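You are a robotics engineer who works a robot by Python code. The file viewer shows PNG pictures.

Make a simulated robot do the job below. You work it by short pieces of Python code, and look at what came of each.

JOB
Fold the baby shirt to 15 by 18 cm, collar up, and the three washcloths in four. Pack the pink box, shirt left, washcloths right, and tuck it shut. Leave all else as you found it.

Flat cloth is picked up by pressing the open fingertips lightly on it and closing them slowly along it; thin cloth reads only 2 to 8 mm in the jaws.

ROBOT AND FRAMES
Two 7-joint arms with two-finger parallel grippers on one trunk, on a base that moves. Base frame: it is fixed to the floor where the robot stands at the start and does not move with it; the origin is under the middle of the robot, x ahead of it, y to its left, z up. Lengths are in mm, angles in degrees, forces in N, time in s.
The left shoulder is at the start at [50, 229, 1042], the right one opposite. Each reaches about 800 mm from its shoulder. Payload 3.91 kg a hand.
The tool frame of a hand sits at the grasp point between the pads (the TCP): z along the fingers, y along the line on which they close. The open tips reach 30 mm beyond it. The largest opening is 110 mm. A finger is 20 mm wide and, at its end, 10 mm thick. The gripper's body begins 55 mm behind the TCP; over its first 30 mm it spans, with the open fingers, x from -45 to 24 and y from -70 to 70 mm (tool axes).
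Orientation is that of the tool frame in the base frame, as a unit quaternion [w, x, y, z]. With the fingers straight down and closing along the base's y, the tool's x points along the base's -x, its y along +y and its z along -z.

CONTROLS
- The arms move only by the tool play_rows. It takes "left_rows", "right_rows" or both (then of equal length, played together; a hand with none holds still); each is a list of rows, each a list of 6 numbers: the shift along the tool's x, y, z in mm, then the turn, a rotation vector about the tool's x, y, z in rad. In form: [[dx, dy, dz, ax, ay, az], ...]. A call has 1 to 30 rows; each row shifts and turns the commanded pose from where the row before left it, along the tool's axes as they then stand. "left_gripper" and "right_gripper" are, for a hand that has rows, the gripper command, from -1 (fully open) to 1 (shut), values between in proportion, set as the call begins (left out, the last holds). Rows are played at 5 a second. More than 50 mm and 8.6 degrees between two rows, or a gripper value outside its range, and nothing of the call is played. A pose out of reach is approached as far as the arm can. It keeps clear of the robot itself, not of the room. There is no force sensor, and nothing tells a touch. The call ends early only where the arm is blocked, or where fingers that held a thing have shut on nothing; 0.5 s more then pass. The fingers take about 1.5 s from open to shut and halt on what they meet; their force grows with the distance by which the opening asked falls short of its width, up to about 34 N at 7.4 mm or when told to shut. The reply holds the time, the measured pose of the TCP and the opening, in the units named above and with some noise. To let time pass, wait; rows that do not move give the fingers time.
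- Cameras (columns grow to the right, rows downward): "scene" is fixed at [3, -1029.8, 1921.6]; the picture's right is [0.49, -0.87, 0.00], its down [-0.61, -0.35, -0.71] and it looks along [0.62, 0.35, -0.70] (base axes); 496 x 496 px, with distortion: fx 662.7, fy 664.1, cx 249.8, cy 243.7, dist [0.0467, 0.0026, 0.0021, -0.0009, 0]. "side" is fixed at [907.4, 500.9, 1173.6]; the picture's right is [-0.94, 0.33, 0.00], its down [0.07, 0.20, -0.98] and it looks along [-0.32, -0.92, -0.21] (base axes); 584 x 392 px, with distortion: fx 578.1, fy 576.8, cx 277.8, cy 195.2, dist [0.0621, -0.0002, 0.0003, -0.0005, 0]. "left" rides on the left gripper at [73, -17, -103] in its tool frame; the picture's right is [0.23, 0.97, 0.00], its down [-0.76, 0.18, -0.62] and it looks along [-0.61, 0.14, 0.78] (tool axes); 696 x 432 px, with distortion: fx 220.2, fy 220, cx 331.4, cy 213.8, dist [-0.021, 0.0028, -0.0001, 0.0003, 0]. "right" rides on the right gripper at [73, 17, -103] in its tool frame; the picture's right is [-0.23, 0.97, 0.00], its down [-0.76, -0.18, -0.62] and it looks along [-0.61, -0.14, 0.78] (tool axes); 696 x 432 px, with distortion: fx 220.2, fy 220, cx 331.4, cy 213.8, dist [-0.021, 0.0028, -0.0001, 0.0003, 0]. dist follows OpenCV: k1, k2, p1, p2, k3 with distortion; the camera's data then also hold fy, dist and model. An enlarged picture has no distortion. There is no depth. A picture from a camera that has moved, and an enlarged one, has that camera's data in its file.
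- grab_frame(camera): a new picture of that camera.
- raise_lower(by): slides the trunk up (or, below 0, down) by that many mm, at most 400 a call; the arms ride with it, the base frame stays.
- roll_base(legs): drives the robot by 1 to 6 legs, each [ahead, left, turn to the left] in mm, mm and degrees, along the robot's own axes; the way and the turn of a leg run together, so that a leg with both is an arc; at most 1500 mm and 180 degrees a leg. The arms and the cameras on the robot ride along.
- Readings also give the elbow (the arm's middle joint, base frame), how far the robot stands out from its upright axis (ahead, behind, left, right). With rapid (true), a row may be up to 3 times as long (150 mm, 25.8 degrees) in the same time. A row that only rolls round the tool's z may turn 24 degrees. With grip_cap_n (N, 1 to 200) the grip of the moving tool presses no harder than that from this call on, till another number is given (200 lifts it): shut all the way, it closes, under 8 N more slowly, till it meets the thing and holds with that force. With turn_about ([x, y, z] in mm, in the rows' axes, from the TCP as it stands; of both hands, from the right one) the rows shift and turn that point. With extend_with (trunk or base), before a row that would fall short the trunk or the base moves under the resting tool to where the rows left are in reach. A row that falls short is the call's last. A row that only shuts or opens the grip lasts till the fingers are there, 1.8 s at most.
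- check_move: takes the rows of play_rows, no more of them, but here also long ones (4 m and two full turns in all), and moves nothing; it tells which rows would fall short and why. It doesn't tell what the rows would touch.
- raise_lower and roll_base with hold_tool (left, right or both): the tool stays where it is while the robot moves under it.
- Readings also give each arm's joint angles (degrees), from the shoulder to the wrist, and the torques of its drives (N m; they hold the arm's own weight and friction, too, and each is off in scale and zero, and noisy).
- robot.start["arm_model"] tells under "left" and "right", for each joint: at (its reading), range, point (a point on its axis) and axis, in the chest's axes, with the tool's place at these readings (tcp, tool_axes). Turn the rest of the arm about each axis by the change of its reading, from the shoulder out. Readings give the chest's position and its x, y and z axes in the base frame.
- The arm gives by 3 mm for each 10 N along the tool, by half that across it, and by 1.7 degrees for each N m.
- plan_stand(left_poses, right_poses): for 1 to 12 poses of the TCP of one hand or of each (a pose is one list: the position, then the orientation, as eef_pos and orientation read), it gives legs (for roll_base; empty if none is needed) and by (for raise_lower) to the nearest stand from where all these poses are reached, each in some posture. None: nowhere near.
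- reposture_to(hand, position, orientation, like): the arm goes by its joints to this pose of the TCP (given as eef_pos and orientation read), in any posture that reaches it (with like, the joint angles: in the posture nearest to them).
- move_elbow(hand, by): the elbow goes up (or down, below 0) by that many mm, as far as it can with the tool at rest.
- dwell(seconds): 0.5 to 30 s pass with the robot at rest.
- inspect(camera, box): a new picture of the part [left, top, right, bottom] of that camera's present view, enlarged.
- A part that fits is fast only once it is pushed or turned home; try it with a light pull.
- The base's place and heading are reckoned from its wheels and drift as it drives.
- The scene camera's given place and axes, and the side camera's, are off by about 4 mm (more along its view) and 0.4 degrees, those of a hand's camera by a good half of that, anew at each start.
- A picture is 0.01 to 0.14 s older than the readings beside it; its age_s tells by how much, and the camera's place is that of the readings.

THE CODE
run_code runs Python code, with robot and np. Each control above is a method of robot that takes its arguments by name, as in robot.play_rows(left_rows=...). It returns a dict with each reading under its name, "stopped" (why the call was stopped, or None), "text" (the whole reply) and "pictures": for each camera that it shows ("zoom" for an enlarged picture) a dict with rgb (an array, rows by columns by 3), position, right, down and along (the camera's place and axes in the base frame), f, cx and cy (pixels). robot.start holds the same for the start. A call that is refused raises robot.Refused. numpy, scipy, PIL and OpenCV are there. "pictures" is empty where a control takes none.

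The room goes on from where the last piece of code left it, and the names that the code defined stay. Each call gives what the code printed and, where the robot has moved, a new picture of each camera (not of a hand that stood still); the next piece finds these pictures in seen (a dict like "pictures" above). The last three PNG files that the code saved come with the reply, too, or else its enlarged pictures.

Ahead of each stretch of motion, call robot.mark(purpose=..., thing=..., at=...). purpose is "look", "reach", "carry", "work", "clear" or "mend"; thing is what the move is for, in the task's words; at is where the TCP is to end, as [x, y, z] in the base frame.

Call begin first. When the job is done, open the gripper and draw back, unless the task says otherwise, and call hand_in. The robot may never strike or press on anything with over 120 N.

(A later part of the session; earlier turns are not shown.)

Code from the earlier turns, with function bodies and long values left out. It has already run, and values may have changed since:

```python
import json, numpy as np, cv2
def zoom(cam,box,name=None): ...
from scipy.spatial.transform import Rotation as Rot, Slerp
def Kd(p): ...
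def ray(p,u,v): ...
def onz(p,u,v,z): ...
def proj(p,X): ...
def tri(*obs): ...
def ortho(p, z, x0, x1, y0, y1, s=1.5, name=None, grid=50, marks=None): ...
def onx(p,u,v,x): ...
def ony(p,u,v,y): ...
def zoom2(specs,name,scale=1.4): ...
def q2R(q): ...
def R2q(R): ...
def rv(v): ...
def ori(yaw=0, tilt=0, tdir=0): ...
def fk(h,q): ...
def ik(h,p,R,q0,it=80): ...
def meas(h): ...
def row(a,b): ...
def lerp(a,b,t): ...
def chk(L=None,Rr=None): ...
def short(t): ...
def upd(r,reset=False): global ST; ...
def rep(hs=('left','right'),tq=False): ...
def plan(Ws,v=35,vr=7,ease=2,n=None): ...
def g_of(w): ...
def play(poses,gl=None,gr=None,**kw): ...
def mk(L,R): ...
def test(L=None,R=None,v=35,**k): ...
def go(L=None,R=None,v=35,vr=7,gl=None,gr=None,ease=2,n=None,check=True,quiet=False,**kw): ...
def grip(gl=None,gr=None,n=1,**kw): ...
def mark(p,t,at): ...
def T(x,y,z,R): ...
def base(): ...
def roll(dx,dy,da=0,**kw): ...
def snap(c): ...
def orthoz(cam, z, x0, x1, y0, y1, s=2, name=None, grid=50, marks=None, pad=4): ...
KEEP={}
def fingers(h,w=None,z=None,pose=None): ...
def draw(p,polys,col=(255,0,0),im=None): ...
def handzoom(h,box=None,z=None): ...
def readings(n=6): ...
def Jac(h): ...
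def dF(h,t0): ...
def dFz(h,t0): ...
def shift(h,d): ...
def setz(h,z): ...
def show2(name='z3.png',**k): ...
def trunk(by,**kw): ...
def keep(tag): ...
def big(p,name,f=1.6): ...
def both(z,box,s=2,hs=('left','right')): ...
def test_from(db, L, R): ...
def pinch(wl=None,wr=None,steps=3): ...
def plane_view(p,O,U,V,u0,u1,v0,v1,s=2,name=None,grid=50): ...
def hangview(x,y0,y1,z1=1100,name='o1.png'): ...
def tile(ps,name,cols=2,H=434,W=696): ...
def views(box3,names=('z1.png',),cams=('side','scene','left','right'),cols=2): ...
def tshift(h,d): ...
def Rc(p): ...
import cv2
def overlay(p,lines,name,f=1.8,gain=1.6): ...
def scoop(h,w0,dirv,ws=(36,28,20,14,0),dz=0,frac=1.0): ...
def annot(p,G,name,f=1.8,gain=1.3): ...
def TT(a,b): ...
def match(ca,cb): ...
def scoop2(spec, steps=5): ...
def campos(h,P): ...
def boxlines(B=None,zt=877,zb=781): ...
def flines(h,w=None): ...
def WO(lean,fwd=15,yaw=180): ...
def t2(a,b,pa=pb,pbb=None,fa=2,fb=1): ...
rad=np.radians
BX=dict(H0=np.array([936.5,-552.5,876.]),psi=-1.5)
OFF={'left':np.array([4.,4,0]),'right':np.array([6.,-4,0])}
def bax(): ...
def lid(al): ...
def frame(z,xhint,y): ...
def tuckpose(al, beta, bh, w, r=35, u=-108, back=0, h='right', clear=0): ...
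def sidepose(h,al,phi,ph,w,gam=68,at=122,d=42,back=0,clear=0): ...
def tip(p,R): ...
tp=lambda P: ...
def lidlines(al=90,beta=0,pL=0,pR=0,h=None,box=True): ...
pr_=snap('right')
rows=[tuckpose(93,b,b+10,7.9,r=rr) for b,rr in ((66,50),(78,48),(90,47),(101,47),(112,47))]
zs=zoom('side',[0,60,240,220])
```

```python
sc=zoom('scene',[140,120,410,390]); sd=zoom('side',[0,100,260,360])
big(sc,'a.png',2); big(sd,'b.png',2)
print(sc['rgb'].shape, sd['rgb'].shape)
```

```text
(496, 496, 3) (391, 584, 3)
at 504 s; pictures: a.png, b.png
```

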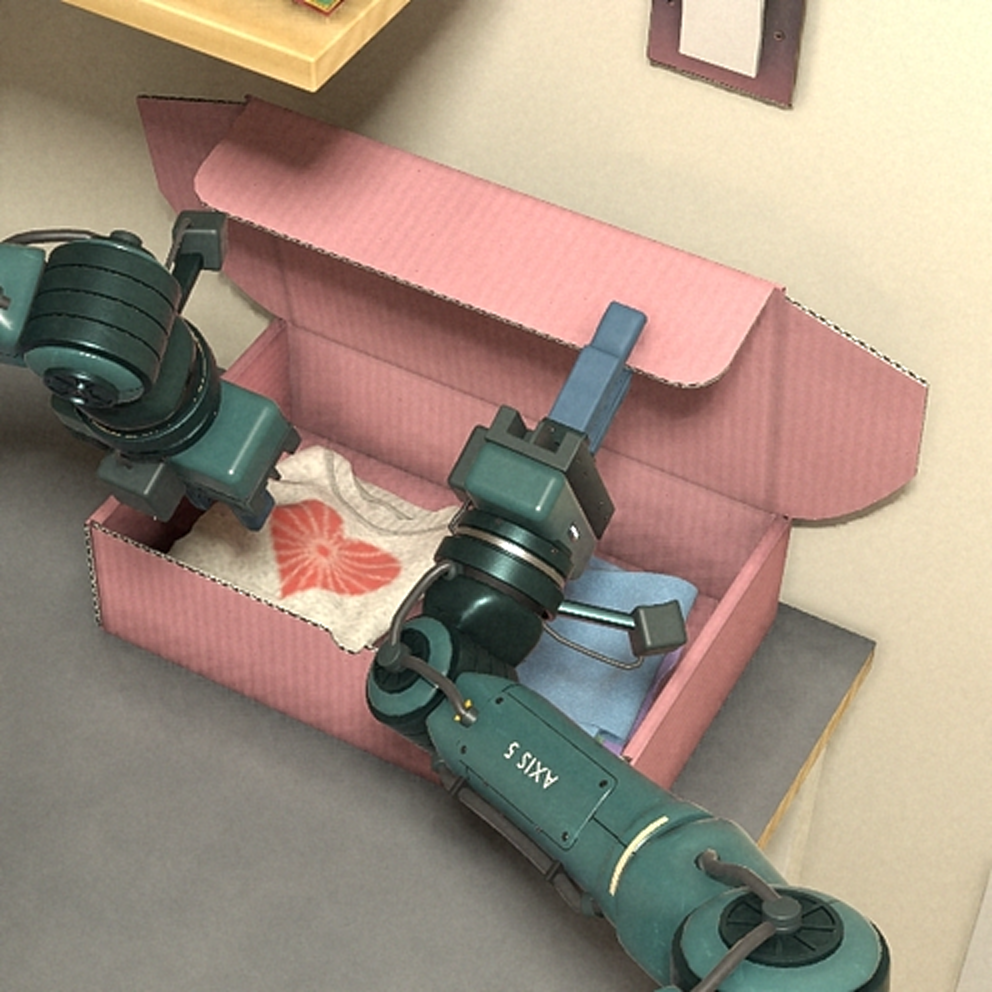

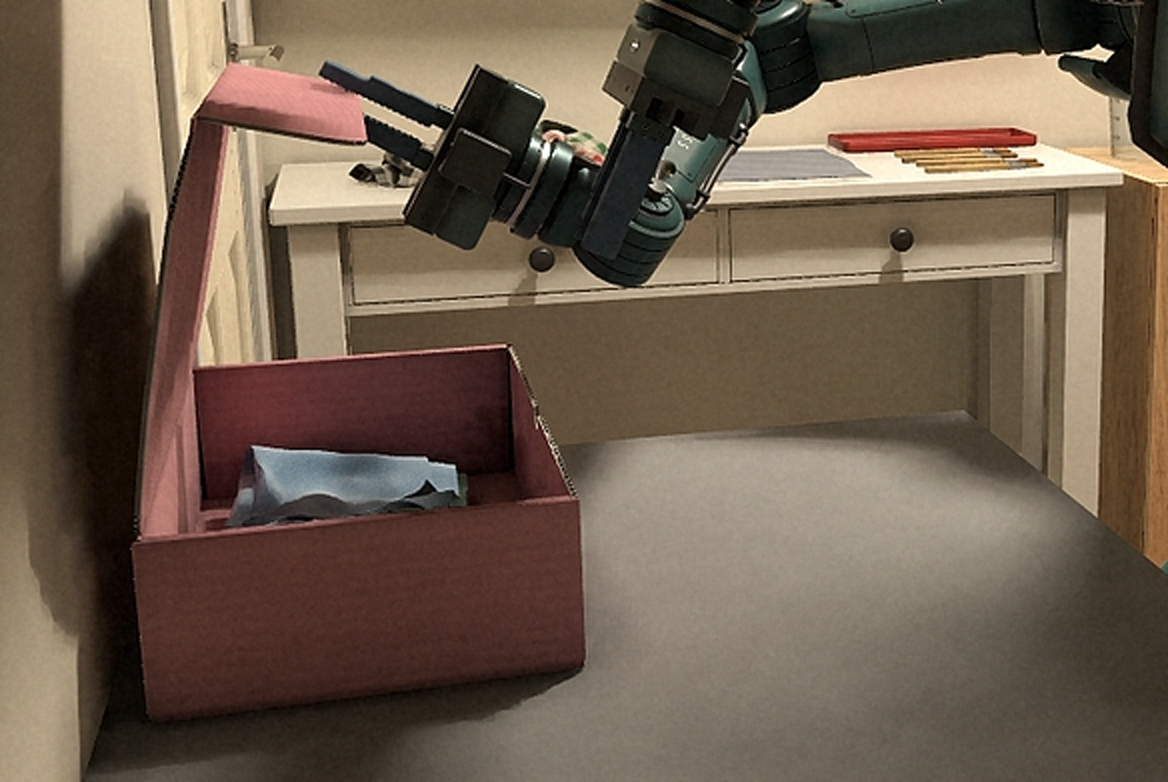

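```python
t2=lambda a,b:tri((sc,a[0]/2,a[1]/2),(sd,b[0]/2,b[1]/2))
print('FL',t2((84,523),(579,497)))
print('FLb',t2((100,627),(585,668)))
print('BL',t2((278,316),(134,543)))
print('BR',t2((792,517),(193,366)))
print('KL',t2((247,96),(192,118)))
print('KR',t2((783,290),(229,63)))
print('tipL',t2((205,208),(360,144)),'tipR',t2((680,386),(360,95)))
print('FR onz',onz(sd,511/2,345/2,877))
```

```text
FL (array([ 784.6, -372. ,  877.6]), [3.9, 3.9])
FLb (array([ 785.7, -372.4,  782.7]), [3.3, 3.3])
BL (array([ 998.2, -374.2,  877.7]), [2.9, 2.9])
BR (array([ 991.5, -735.1,  878.2]), [0.5, 0.5])
KL (array([ 958. , -385.5, 1080.7]), [1.3, 1.3])
KR (array([ 952.5, -722.4, 1080.6]), [1.3, 1.3])
tipL (array([ 881.6, -405.8, 1061.7]), [3.1, 3.1]) tipR (array([ 874.8, -699.5, 1061. ]), [0.9, 0.9])
FR onz [ 782.22 -730.96  877.  ]
at 504 s; pictures: none, as the robot has not moved
```

```python
BX0={'H0':BX['H0'].copy(),'psi':BX['psi']}
BX['H0']=np.array([995.,-554.6,876.]); BX['psi']=-1.1
def pushpose(al,th,pitch,w,r=55,u=-104.5,h='right',up=0,back=0):
    ex,ey,ez=bax(); a,n=lid(al); K=BX['H0']+OFF[h]+209*a+u*ey
    t=lambda b:np.cos(rad(b))*ez-np.sin(rad(b))*ex; g=lambda b:np.cos(rad(b))*ex+np.sin(rad(b))*ez
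    Uu=K+r*t(th) if th>=pitch else K+80*t(th)-(80-r)*t(pitch)
    return T(*(Uu-(w/2-up)*g(pitch)+back*t(pitch)),frame(-t(pitch),-ey,g(pitch)))
print(tp(pushpose(79,104,119,10)).round(1),tp(meas('right')).round(1))
rows=[pushpose(82,107,114,25),pushpose(86,113,109,25),pushpose(89,121,106,25),pushpose(90,128,104,25)]
print([tp(x).round(0) for x in rows])
mark('work','tuck flap of the pink box',rows[-1][0])
go(R=rows,v=11,vr=6,gr=25,ease=1); rep(['right'],True)
zs=zoom('side',[0,90,260,350]); overlay(zs,lidlines(90,128)+flines('right'),'b.png',2,1.3)
```

```text
[ 908.8 -661.3 1072.6] [ 908.6 -662.8 1072.7]
[array([ 924., -662., 1061.]), array([ 941., -662., 1054.]), array([ 955., -662., 1048.]), array([ 962., -662., 1042.])]
right t 505.8 tcp [ 932.4 -662.7 1036.1] tip [ 961.4 -663.3 1043.7] err [-0.2 -1.   1.3] 0.6 w 25.9 elb [ 566. -882. 1071.] q [  81   24 -101   77  -31  -63   27] 
right t 505.8 tcp [ 932.4 -662.7 1036.1] tip [ 961.4 -663.3 1043.7] err [-0.2 -1.   1.3] 0.6 w 25.9 elb [ 566. -882. 1071.] q [  81   24 -101   77  -31  -63   27] [12.54, -1.45, 4.48, 0.36, 0.15, 0.27, -0.02]
at 506 s; pictures: scene, right, side, b.png
```

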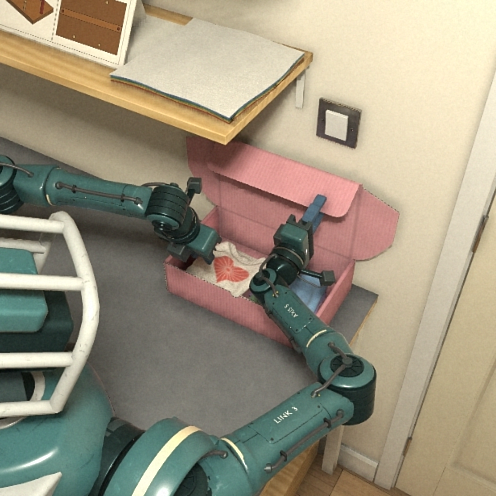

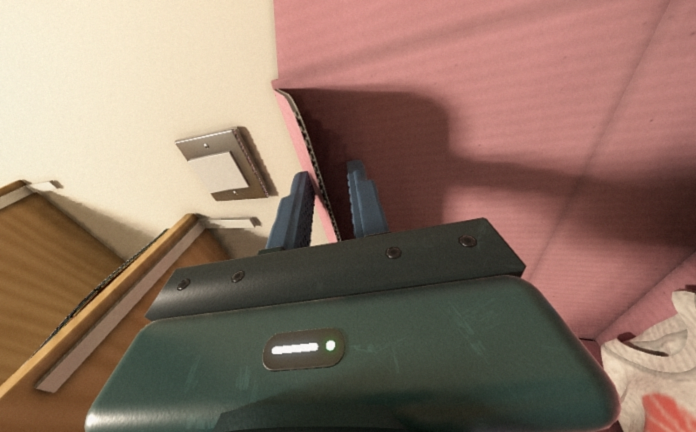

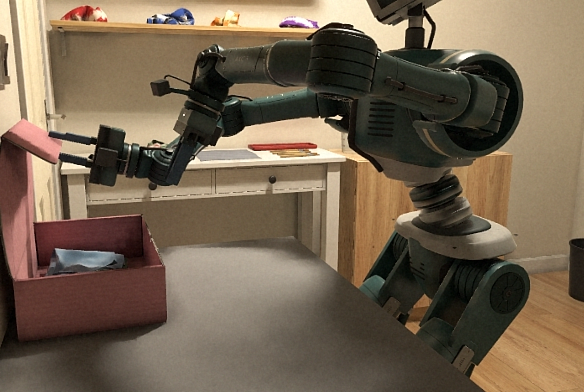

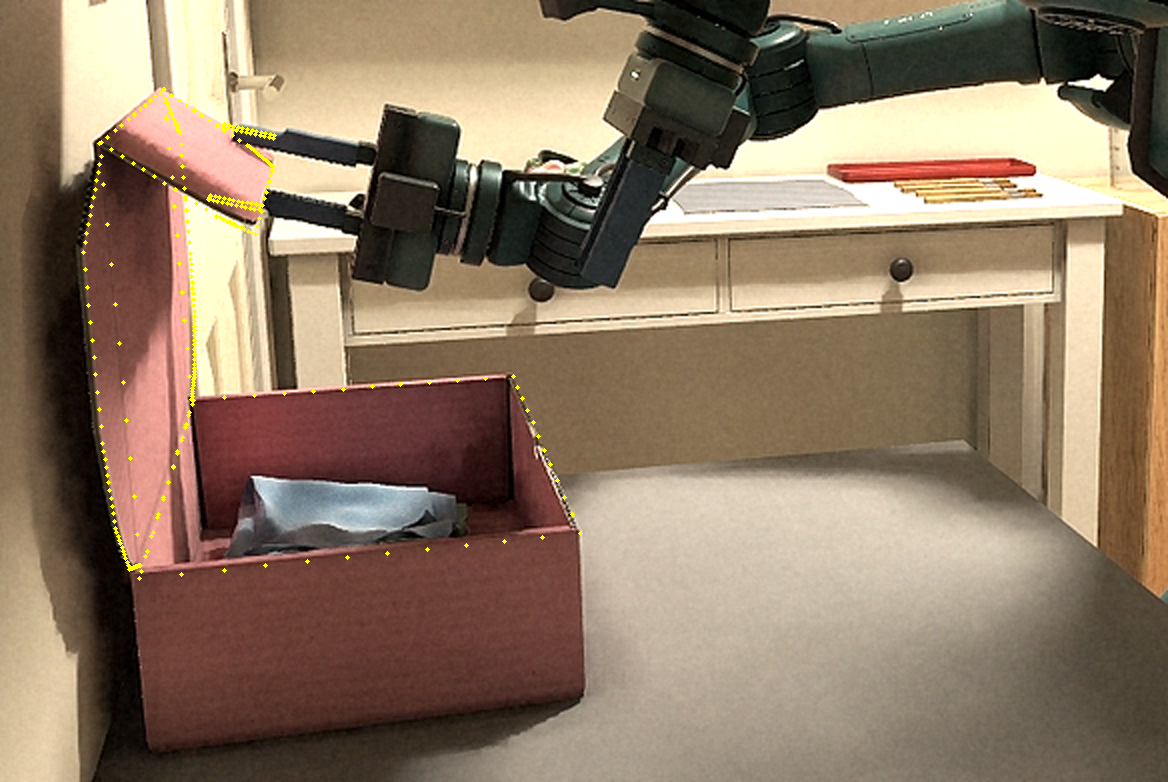

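```python
rows=[pushpose(90,112,103,38),pushpose(90,97,101,50),pushpose(90,82,98,50)]
print([tp(x).round(0) for x in rows])
go(R=rows,v=12,vr=6,gr=50,ease=1); rep(['right'],True)
zs=zoom('side',[0,90,150,190]); overlay(zs,lidlines(90,95)+flines('right'),'b.png',2,1.3)
```

```text
[array([ 955., -662., 1049.]), array([ 952., -662., 1058.]), array([ 951., -662., 1078.])]
right t 507.2 tcp [ 921.9 -661.1 1071.6] tip [ 951.6 -661.7 1075.7] err [ 0.6  0.4 -2.1] 0.1 w 49.9 elb [ 563. -898. 1102.] q [ 87  28 -99  86 -17 -62  16] 
right t 507.2 tcp [ 921.9 -661.1 1071.6] tip [ 951.6 -661.7 1075.7] err [ 0.6  0.4 -2.1] 0.1 w 49.9 elb [ 563. -898. 1102.] q [ 87  28 -99  86 -17 -62  16] [15.88, 0.31, 6.58, 0.35, -0.69, -0.26, -0.1]
at 507 s; pictures: scene, right, side, b.png
```

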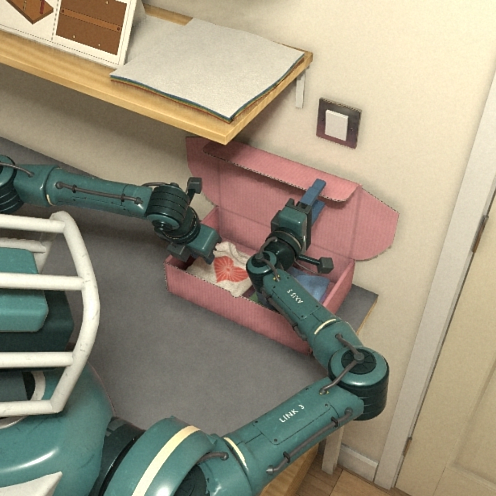

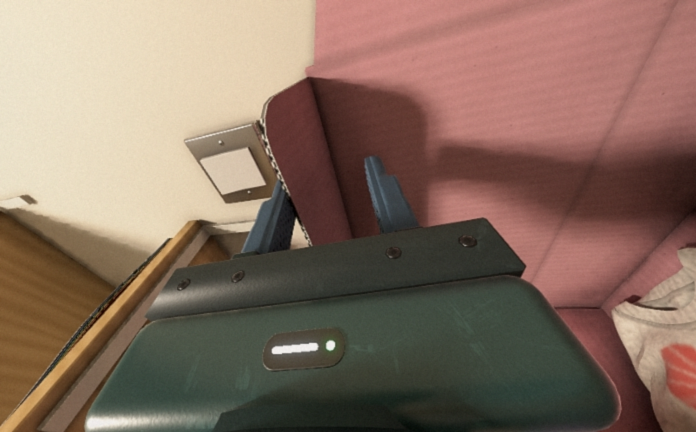

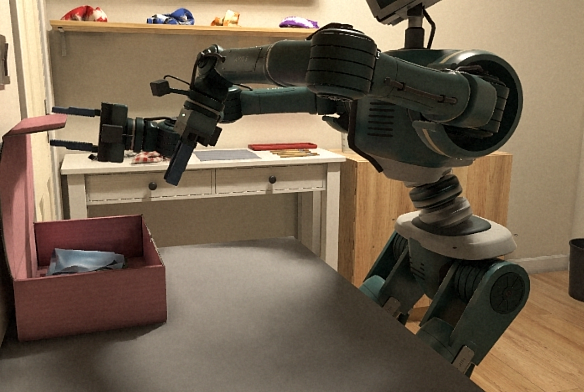

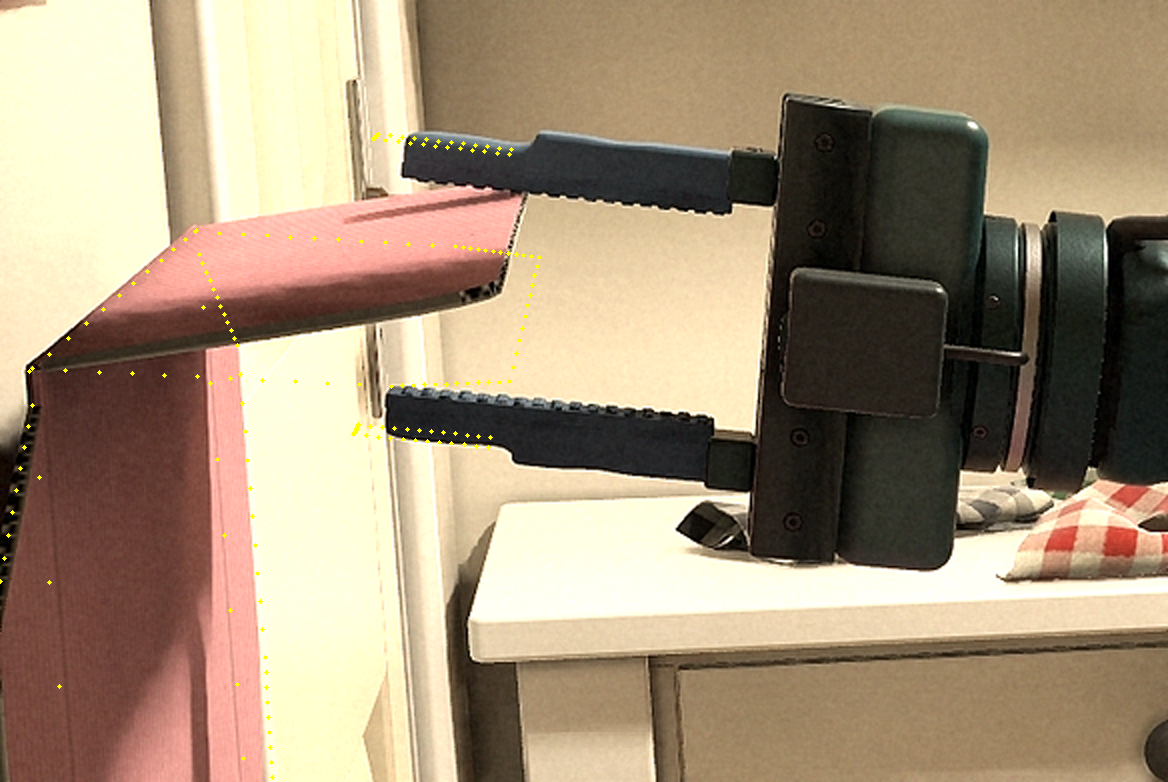

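```python
rows=[pushpose(90,60,92,50,r=52)]
print([tp(x).round(0) for x in rows])
go(R=rows,v=12,vr=6,ease=1); rep(['right'],True)
zs=zoom('side',[0,70,150,170]); overlay(zs,lidlines(90,70)+flines('right'),'b.png',2,1.3)
```

```text
[array([ 962., -662., 1104.])]
right t 508.4 tcp [ 931.8 -661.7 1100.1] tip [ 961.8 -662.4 1101. ] err [ 0.2  0.  -2.8] 0.3 w 49.8 elb [ 564. -897. 1125.] q [ 91  28 -97  85  -4 -59   8] 
right t 508.4 tcp [ 931.8 -661.7 1100.1] tip [ 961.8 -662.4 1101. ] err [ 0.2  0.  -2.8] 0.3 w 49.8 elb [ 564. -897. 1125.] q [ 91  28 -97  85  -4 -59   8] [16.92, -0.57, 6.49, -0.4, -0.76, -0.21, -0.11]
at 508 s; pictures: scene, right, side, b.png
```

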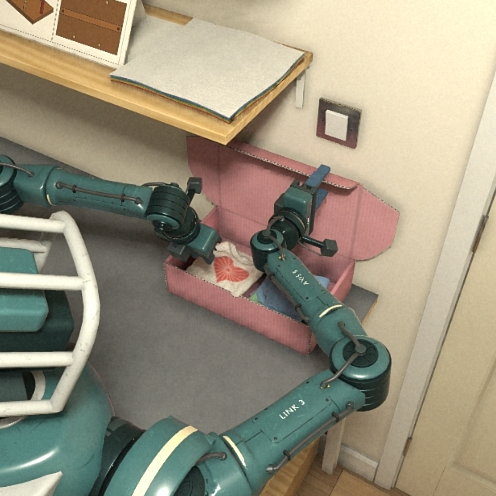

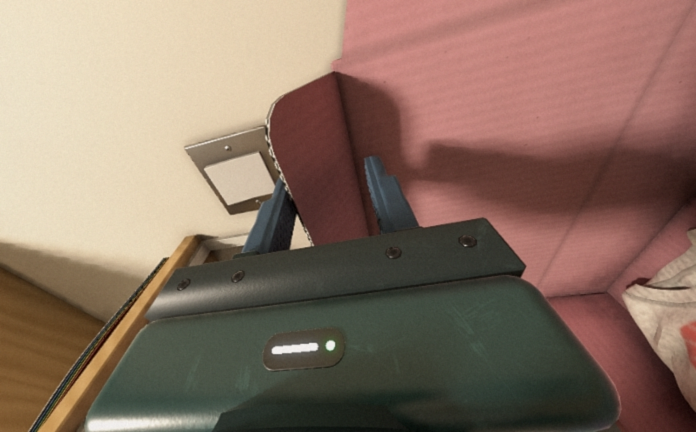

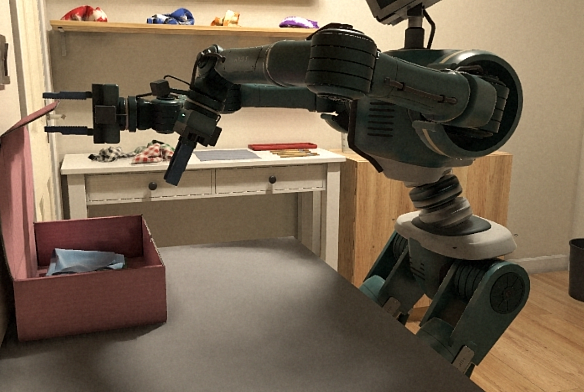

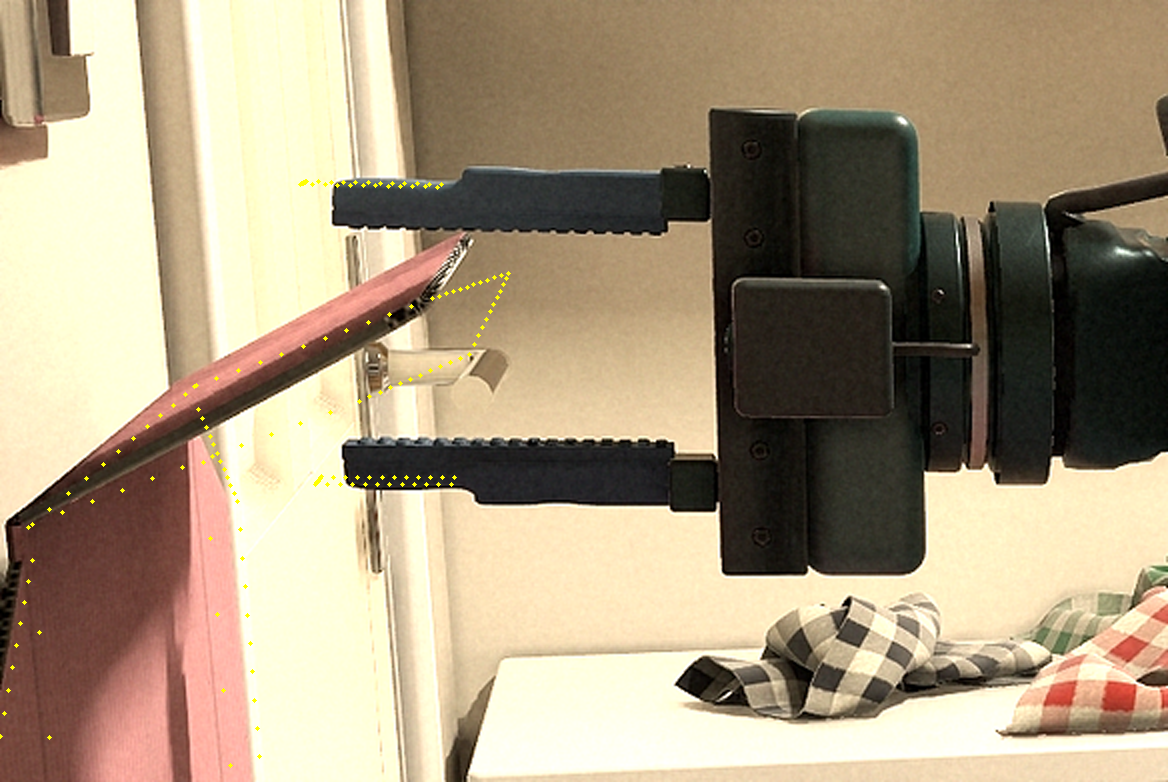

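```python
z1=zoom('side',[35,85,85,120]); z2=zoom('right',[230,130,380,260]); z3=zoom('scene',[290,150,370,230])
big(z1,'a.png',1.5); big(z2,'b.png',1.5); big(z3,'c.png',1.5)
```

```text
at 508 s; pictures: a.png, b.png, c.png
```

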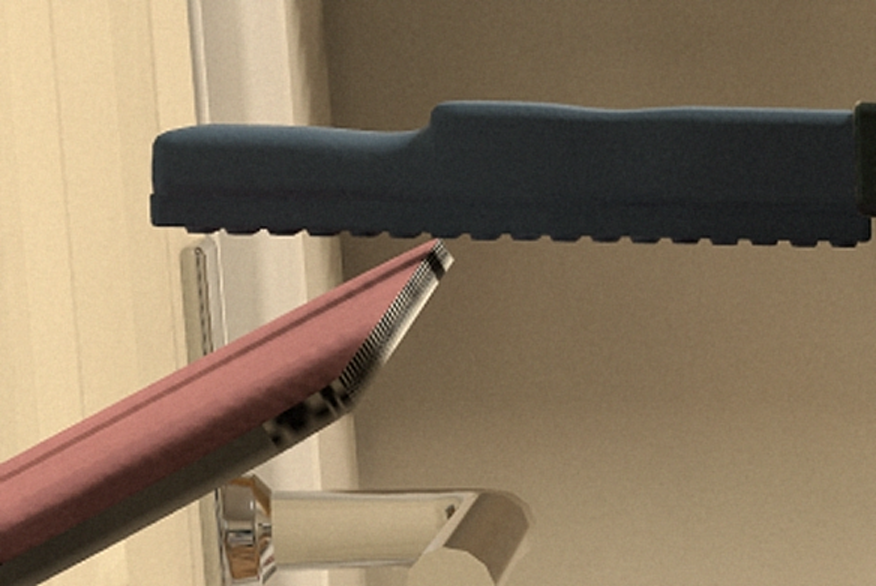

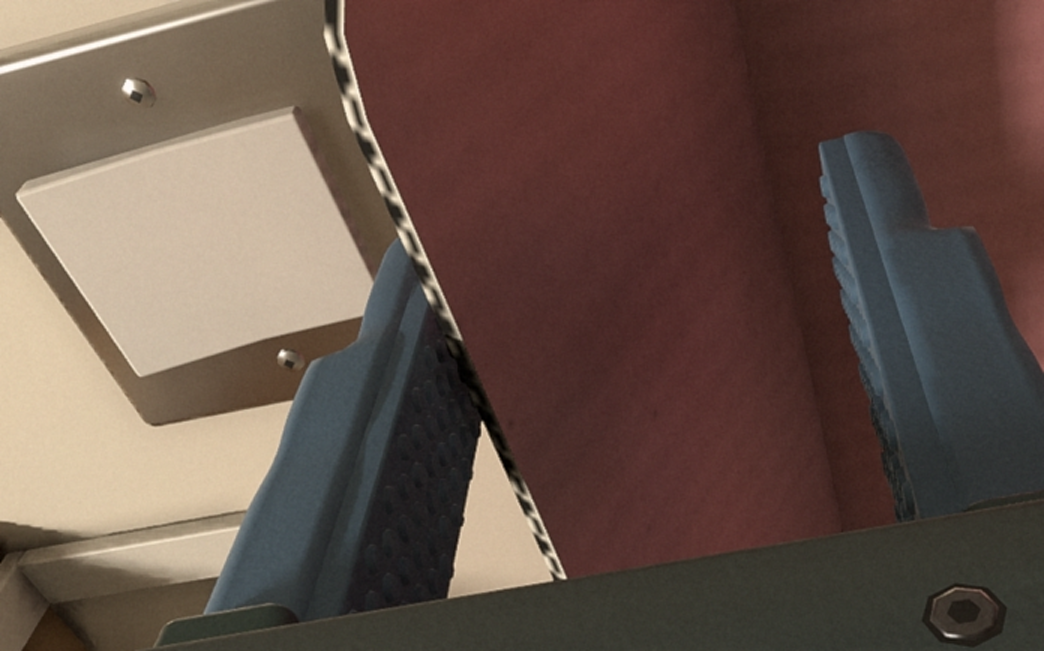

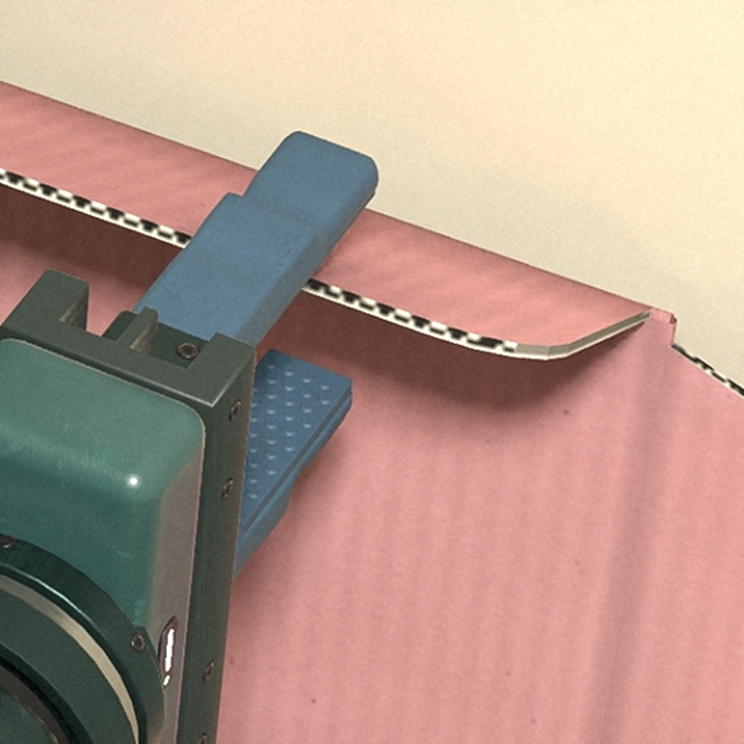

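```python
sc=KEEP.get('box2'); print(type(KEEP['lid']), type(KEEP['box2']))
zz=zoom('scene',[330,170,420,280])
ex,ey,ez=bax(); a,n=lid(91)
plane_view(zz,BX['H0']-168*ey,-ey,a,-30,110,230,-20,s=3,name='a.png',grid=20)
zr=snap('right')
plane_view(zr,BX['H0']+OFF['right']-168*ey,-ey,a,-30,110,230,-20,s=3,name='b.png',grid=20)
for j in robot.start['arm_model']['right']['joints'] if 'joints' in robot.start['arm_model']['right'] else []: print(j['range'])
print(robot.start['arm_model']['right'].keys())
```

```text
<class 'tuple'> <class 'dict'>
dict_keys(['at', 'range', 'point', 'axis', 'slides', 'tcp', 'tool_axes'])
at 508 s; pictures: a.png, b.png
```

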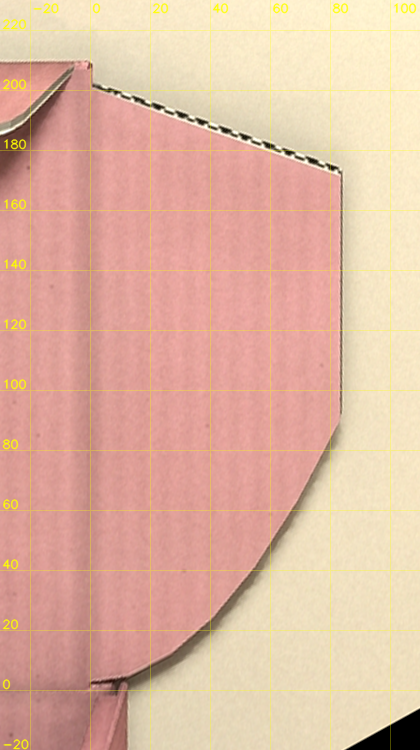

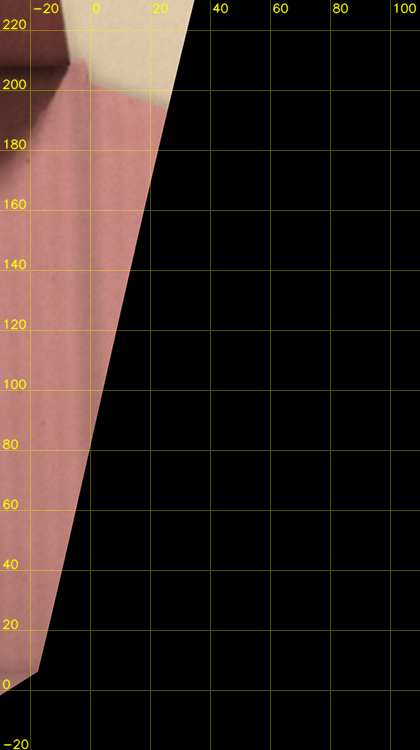

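```python
from scipy.spatial import cKDTree
from matplotlib.path import Path as MPath
```

```text
Traceback (most recent call last):
  File "code183", line 3, in <module>
    from matplotlib.path import Path as MPath
ModuleNotFoundError: No module named 'matplotlib'
at 508 s; pictures: none, as the robot has not moved
```

```python
from scipy.spatial import cKDTree
def boxpts(x0,x1,y0,y1,z0,z1,st=3):
    g=[np.linspace(a,b,max(2,int(abs(b-a)/st)+1)) for a,b in((x0,x1),(y0,y1),(z0,z1))]
    G=np.stack(np.meshgrid(*g,indexing='ij'),-1); m=np.zeros(G.shape[:3],bool); m[[0,-1]]=1;m[:,[0,-1]]=1;m[:,:,[0,-1]]=1
    return G[m]
def cylpts(r,z0,z1):
    return np.array([[r*np.cos(t),r*np.sin(t),z] for t in np.linspace(0,6.28,40) for z in np.arange(z0,z1+1,8)])
def handparts(h,w):
    cy=-19 if h=='left' else 19
    F=lambda s:np.r_[boxpts(-10,10,s*w/2,s*(w/2+10),0,30,2),boxpts(-10,10,s*w/2,s*(w/2+13),-55,0,2)]
    return {'f+':F(1),'f-':F(-1),'body':np.r_[boxpts(-26,26,-58,58,-108,-55,5),boxpts(-45,-24,-20,20,-102,-60,5)],
            'wrist':np.r_[cylpts(35,-140,-108),cylpts(50,-245,-150)],'cam':boxpts(62,102,cy-20,cy+20,-135,-95,5)}
def polypts(poly,st=2):
    poly=np.array(poly,np.float32); lo,hi=poly.min(0),poly.max(0)
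    G=[(x,y) for x in np.arange(lo[0],hi[0]+.1,st) for y in np.arange(lo[1],hi[1]+.1,st) if cv2.pointPolygonTest(poly,(float(x),float(y)),False)>=0]
    return np.array(G)
SFo=[(0,3),(12,4),(27,12),(40,24),(55,42),(68,62),(84,91),(84,172),(0,202)]
TFo=[(0,163),(52,163),(68,156),(78,143),(80,130),(80,-130),(78,-143),(68,-156),(52,-163),(0,-163)]
SFp,TFp=polypts(SFo),polypts(TFo); LDp=polypts([(0,-168),(209,-168),(209,168),(0,168)],4)
WLp=np.r_[boxpts(-211,0,170,179,-93,1),boxpts(-211,0,-179,-170,-93,1),boxpts(-212,-209,-179,179,-93,1)]
def boxparts(al,beta,pL,pR):
    ex,ey,ez=bax(); a,n=lid(al); H=BX['H0']; t=np.cos(rad(beta))*a-np.sin(rad(beta))*n
    o={'lid':H+LDp[:,:1]*a+LDp[:,1:]*ey,'tuck':H+209*a+TFp[:,:1]*t+TFp[:,1:]*ey,'walls':H+WLp@np.array([ex,ey,ez])}
    for s,p,k in((1,pL,'sL'),(-1,pR,'sR')):
        o[k]=H+s*167*ey+SFp[:,1:]*a+SFp[:,:1]*(s*np.cos(rad(p))*ey-np.sin(rad(p))*n)
    return o
def clear_(h,P,w,bp,lim=22):
    out={}; trees={k:cKDTree(v) for k,v in bp.items()}; mx=-1e9
    for k,v in handparts(h,w).items():
        X=P[0]-OFF[h]+v@P[1].T; mx=max(mx,X[:,0].max())
        for b,t in trees.items():
            d=t.query(X)[0].min()-(0 if b=='walls' else 1.5)
            if d<lim: out[k+'/'+b]=round(float(d),1)
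    out['xmax']=round(float(mx)); return out
def Rside(h,ph,pitch):
    s=1 if h=='left' else -1; ex,ey,ez=bax()
    zh=np.sin(rad(ph))*ex-s*np.cos(rad(ph))*ey; g=np.cos(rad(ph))*ex+s*np.sin(rad(ph))*ey
    return frame(np.cos(rad(pitch))*zh-np.sin(rad(pitch))*ez,ez,g),zh,g
def spose(h,al,phi,w,ph=58,pitch=25,ac=155,dc=56,back=0,out=0):
    # the outer finger bears on the flap: its face on the edge, or, past the hand's heading, its tip on the outer face
    s=1 if h=='left' else -1; ex,ey,ez=bax(); a,n=lid(al); R_,zh,g=Rside(h,ph,pitch)
    K=BX['H0']+OFF[h]+s*167*ey+ac*a
    f=s*np.cos(rad(phi))*ey-np.sin(rad(phi))*n; gn=np.cos(rad(phi))*n+s*np.sin(rad(phi))*ey
    C=K+1.5*gn+(dc*f if phi>=ph else 84*f+(84-dc)*zh)
    return T(*(C-10*R_[:,0]-(w/2-out)*g-back*R_[:,2]),R_)
BXnow={'H0':BX['H0'].copy(),'psi':BX['psi']}
BX['H0']=np.array([935.,-553.5,876])
for ph,pitch,ac,dc in((58,25,155,56),(52,25,155,56),(58,15,158,56),(58,35,150,56)):
    print('---',ph,pitch,ac,dc)
    for al,phi,w in((90,0,54),(90,20,26),(90,48,8),(90,70,26),(90,95,26),(65,95,26),(45,95,26),(36,95,26),(30,95,26)):
        print(al,phi,w,clear_('left',spose('left',al,phi,w,ph,pitch,ac,dc),w,boxparts(al,64,phi,phi)))
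```

```text
--- 58 25 155 56
90 0 54 {'f+/lid': 14.9, 'f+/sL': 1.9, 'f-/sL': -0.7, 'xmax': 970}
90 20 26 {'f+/sL': 0.3, 'f-/sL': -0.3, 'xmax': 941}
90 48 8 {'f+/sL': 0.2, 'f-/sL': 0.0, 'xmax': 907}
90 70 26 {'f+/sL': 17.2, 'f-/sL': -0.0, 'xmax': 892}
90 95 26 {'f+/sL': 6.5, 'f-/sL': 0.0, 'xmax': 888}
65 95 26 {'f+/sL': 4.2, 'f-/sL': 0.0, 'xmax': 827}
45 95 26 {'f+/sL': 4.8, 'f-/sL': 0.0, 'body/tuck': 18.4, 'xmax': 794}
36 95 26 {'f+/tuck': 16.8, 'f+/sL': 5.9, 'f-/sL': 0.0, 'body/tuck': 14.2, 'xmax': 785}
30 95 26 {'f+/tuck': 10.6, 'f+/walls': 18.7, 'f+/sL': 6.9, 'f-/walls': 10.0, 'f-/sL': 0.0, 'body/tuck': 14.2, 'xmax': 781}
--- 52 25 155 56
90 0 54 {'f+/lid': 20.6, 'f+/sL': 8.2, 'f-/sL': -0.5, 'xmax': 969}
90 20 26 {'f+/sL': 4.2, 'f-/sL': -0.2, 'xmax': 940}
90 48 8 {'f+/sL': 3.1, 'f-/sL': 0.0, 'xmax': 906}
90 70 26 {'f+/sL': 14.4, 'f-/sL': 0.0, 'xmax': 893}
90 95 26 {'f+/sL': 4.3, 'f-/sL': 0.0, 'xmax': 889}
65 95 26 {'f+/sL': 1.9, 'f-/sL': 0.0, 'xmax': 828}
45 95 26 {'f+/sL': 2.5, 'f-/sL': 0.0, 'xmax': 795}
36 95 26 {'f+/tuck': 21.1, 'f+/sL': 3.5, 'f-/sL': 0.0, 'body/tuck': 19.0, 'xmax': 786}
30 95 26 {'f+/tuck': 15.7, 'f+/walls': 17.8, 'f+/sL': 4.8, 'f-/walls': 10.0, 'f-/sL': 0.0, 'body/tuck': 18.9, 'xmax': 782}
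--- 58 15 158 56
90 0 54 {'f+/lid': 15.0, 'f+/sL': 2.1, 'f-/sL': -0.7, 'xmax': 970}
90 20 26 {'f+/sL': 0.5, 'f-/sL': -0.3, 'xmax': 941}
90 48 8 {'f+/sL': 0.4, 'f-/sL': -0.0, 'xmax': 907}
90 70 26 {'f+/sL': 17.2, 'f-/sL': 0.3, 'xmax': 892}
90 95 26 {'f+/sL': 6.5, 'f-/sL': 0.3, 'xmax': 888}
65 95 26 {'f+/sL': 5.0, 'f-/sL': 0.3, 'xmax': 826}
45 95 26 {'f+/sL': 5.9, 'f-/sL': 0.3, 'xmax': 792}
36 95 26 {'f+/sL': 7.0, 'f-/sL': 0.3, 'xmax': 783}
30 95 26 {'f+/tuck': 19.5, 'f+/walls': 16.0, 'f+/sL': 8.0, 'f-/walls': 10.3, 'f-/sL': 0.3, 'body/tuck': 19.4, 'xmax': 779}
--- 58 35 150 56
90 0 54 {'f+/lid': 15.0, 'f+/sL': 2.1, 'f-/sL': -0.6, 'xmax': 970}
90 20 26 {'f+/sL': 0.5, 'f-/sL': -0.3, 'xmax': 941}
90 48 8 {'f+/sL': 0.3, 'f-/sL': -0.0, 'xmax': 907}
90 70 26 {'f+/sL': 17.2, 'f-/sL': 0.3, 'xmax': 892}
90 95 26 {'f+/sL': 6.5, 'f-/sL': 0.3, 'xmax': 888}
65 95 26 {'f+/sL': 3.2, 'f-/sL': 0.3, 'xmax': 830}
45 95 26 {'f+/tuck': 17.4, 'f+/sL': 2.9, 'f-/sL': 0.3, 'body/tuck': 7.3, 'xmax': 798}
36 95 26 {'f+/tuck': 7.8, 'f+/sL': 4.2, 'f-/sL': 0.3, 'body/tuck': 7.8, 'xmax': 789}
30 95 26 {'f+/tuck': 2.8, 'f+/walls': 21.4, 'f+/sL': 4.9, 'f-/walls': 9.2, 'f-/sL': 0.3, 'body/tuck': 9.3, 'xmax': 786}
at 508 s; pictures: none, as the robot has not moved
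```

```python
PH,PI=58,17
sp=lambda h,al,phi,w,**k:spose(h,al,phi,w,ph=PH,pitch=PI,ac=156,dc=56,**k)
pR,RR=meas('right'); 
R1=(pR-62*RR[:,2]+np.array([0,0,6]),RR)
Rpre=sp('right',90,0,56,back=70); Lpre=sp('left',90,0,56,back=70)
Rm=Slerp([0,1],Rot.from_matrix([RR,Rpre[1]]))(0.5).as_matrix()
R2=T(880,-745,1075,Rm)
print(tp(R1),tp(Rpre),tp(Lpre))
fold=[(90,0,56),(90,20,26),(90,48,8),(90,70,26),(90,95,26),(65,95,26),(45,95,26),(32,95,26)]
print(test(R=[R1,R2,Rpre]+[sp('right',*x) for x in fold]))
Lh=[T(770,-505,975,WO(0,23)),T(812,-545,915,WO(0,16)),T(817,-550,860,WO(0,15)),T(747,-550,860,WO(0,15)),T(755,-540,905,WO(0,18))]
Lm=Slerp([0,1],Rot.from_matrix([WO(0,18),Lpre[1]]))(0.5).as_matrix()
print(test(L=Lh+[T(790,-380,990,Lm),Lpre]+[sp('left',*x) for x in fold]))
print(robot.start['arm_model']['right']['range'])
```

```text
[ 899.82 -660.96 1105.11] [ 890.38 -805.96 1045.9 ] [ 894.96 -299.17 1042.9 ]
every row is in reach
every row is in reach
[[-66.0, 170.0], [-23.0, 147.0], [-147.0, 147.0], [2.0, 144.0], [-164.0, 164.0], [-115.0, 115.0], [-172.0, 172.0]]
at 508 s; pictures: scene, side
```

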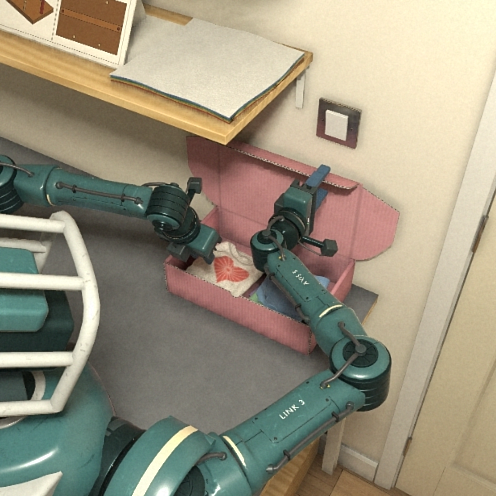

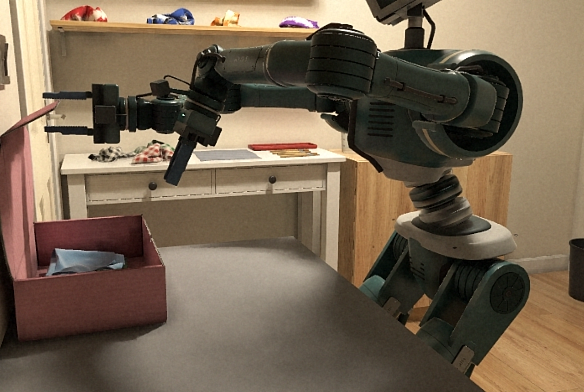

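```python
H_target=BX['H0'].copy(); BX['H0']=BXnow['H0'].copy()
bp=boxparts(91,64,0,0)
po=plan(mk(Lh[:1]+[T(795,-525,945,WO(0,19))]+Lh[1:2],[R1,R2,Rpre]),v=30,vr=7)
for P in po['right'][1:8]: print(clear_('right',P,54,bp))
print(clear_('left',Lh[1],70,bp),clear_('left',Lh[2],70,bp))
BX['H0']=H_target
mark('mend','pink box',Lh[2][0])
go(L=Lh[:1]+[T(795,-525,945,WO(0,19))]+Lh[1:3],R=[R1,R2,Rpre,Rpre],v=[30,30,30,20],vr=7,gl=70,gr=56)
zs=zoom('side',[0,90,260,350]); big(zs,'b.png',2)
```

```text
{'f-/tuck': 18.0, 'xmax': 910}
{'xmax': 891}
{'xmax': 887}
{'xmax': 884}
{'xmax': 882}
{'xmax': 881}
{'xmax': 880}
{'xmax': 872} {'f+/walls': 12.4, 'f-/walls': 11.0, 'xmax': 879}
left t 513.1 tcp [ 808.3 -550.8  887.7] tip [ 816.1 -550.8  858.7] err [-0.9 -0.8 -1.3] 0.1 w 70.0 elb [ 587. -307. 1113.] q [  89    5  -98   64   79  -74 -119] 
right t 513.1 tcp [ 866.4 -820.8 1052.1] tip [ 891.  -806.1 1043.2] err [ 0.6 -0.1 -2.6] 0.3 w 55.8 elb [  442. -1033.  1173.] q [ 111   60 -121   92  -42    5  -38]
at 513 s; pictures: scene, right, left, side, b.png
```

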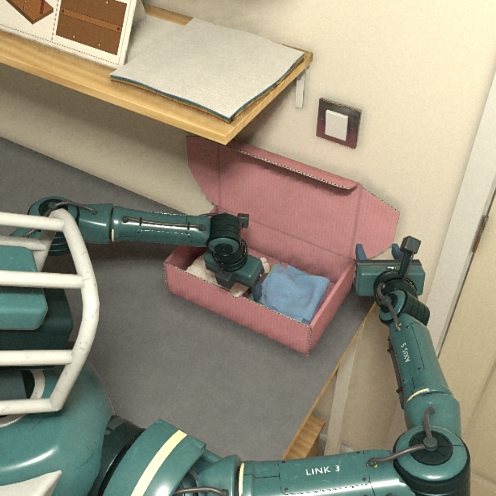

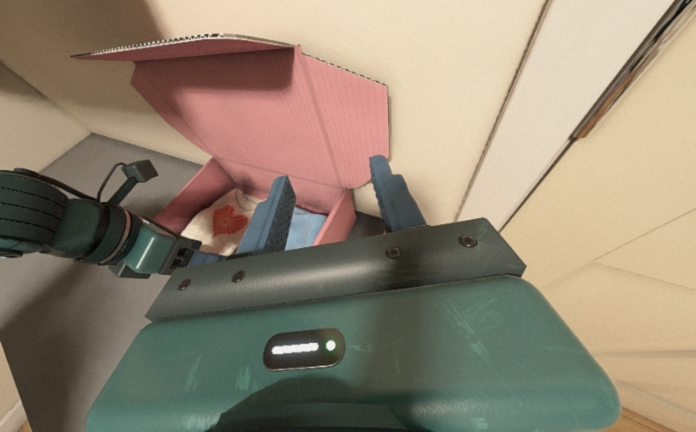

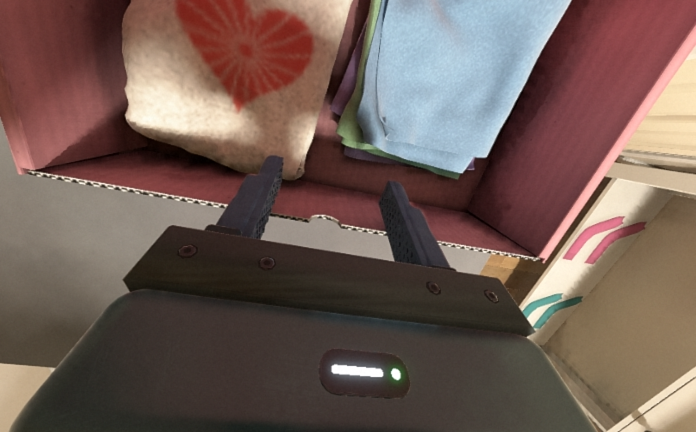

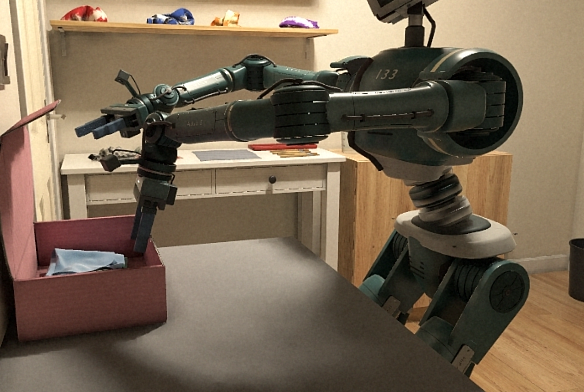

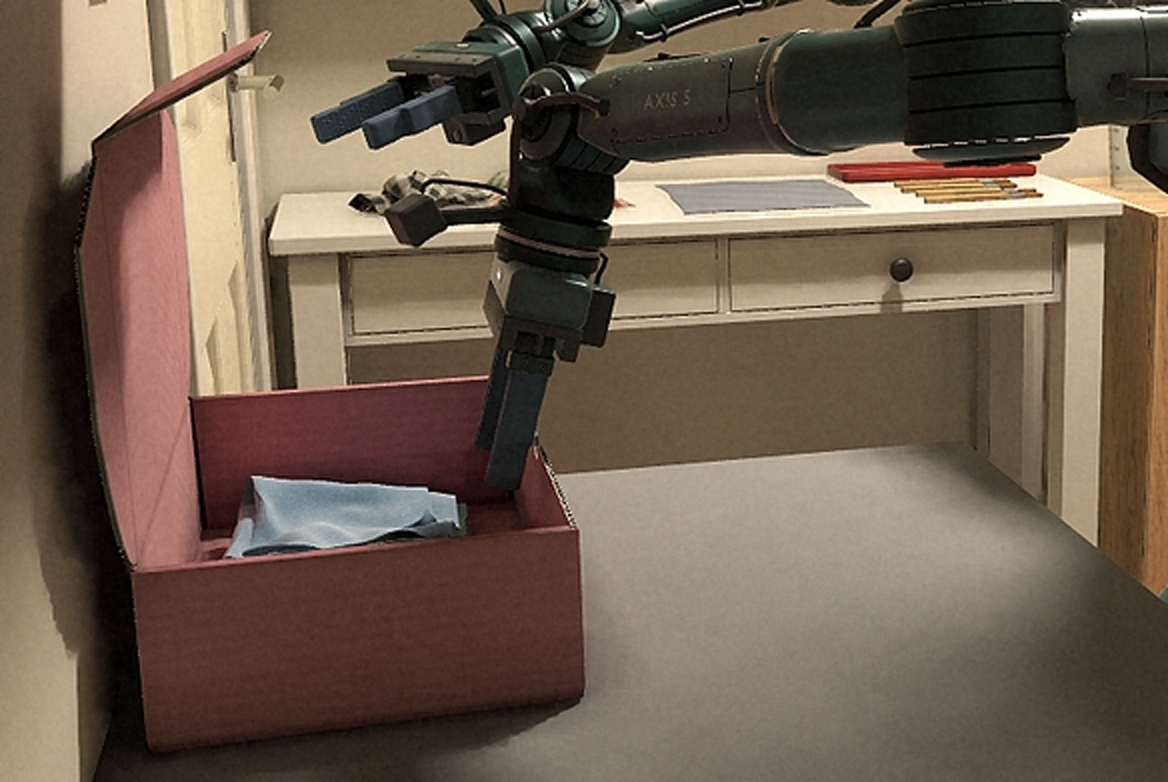

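```python
mark('mend','pink box',Lh[3][0])
go(L=[Lh[3]],v=13,ease=1)
sc=zoom('scene',[130,110,400,380]); sd=zoom('side',[10,80,270,340])
overlay(sc,lidlines(91,64),'a.png',2,1.0); overlay(sd,lidlines(91,64),'b.png',2,1.3)
```

```text
left t 514.8 tcp [ 739.1 -549.9  888.6] tip [ 747.  -549.9  859.6] err [-0.1  0.1 -0.4] 0.2 w 70.0 elb [ 584. -272. 1118.] q [  90   11  -99   85   75  -77 -104]
at 515 s; pictures: scene, left, side, a.png, b.png
```

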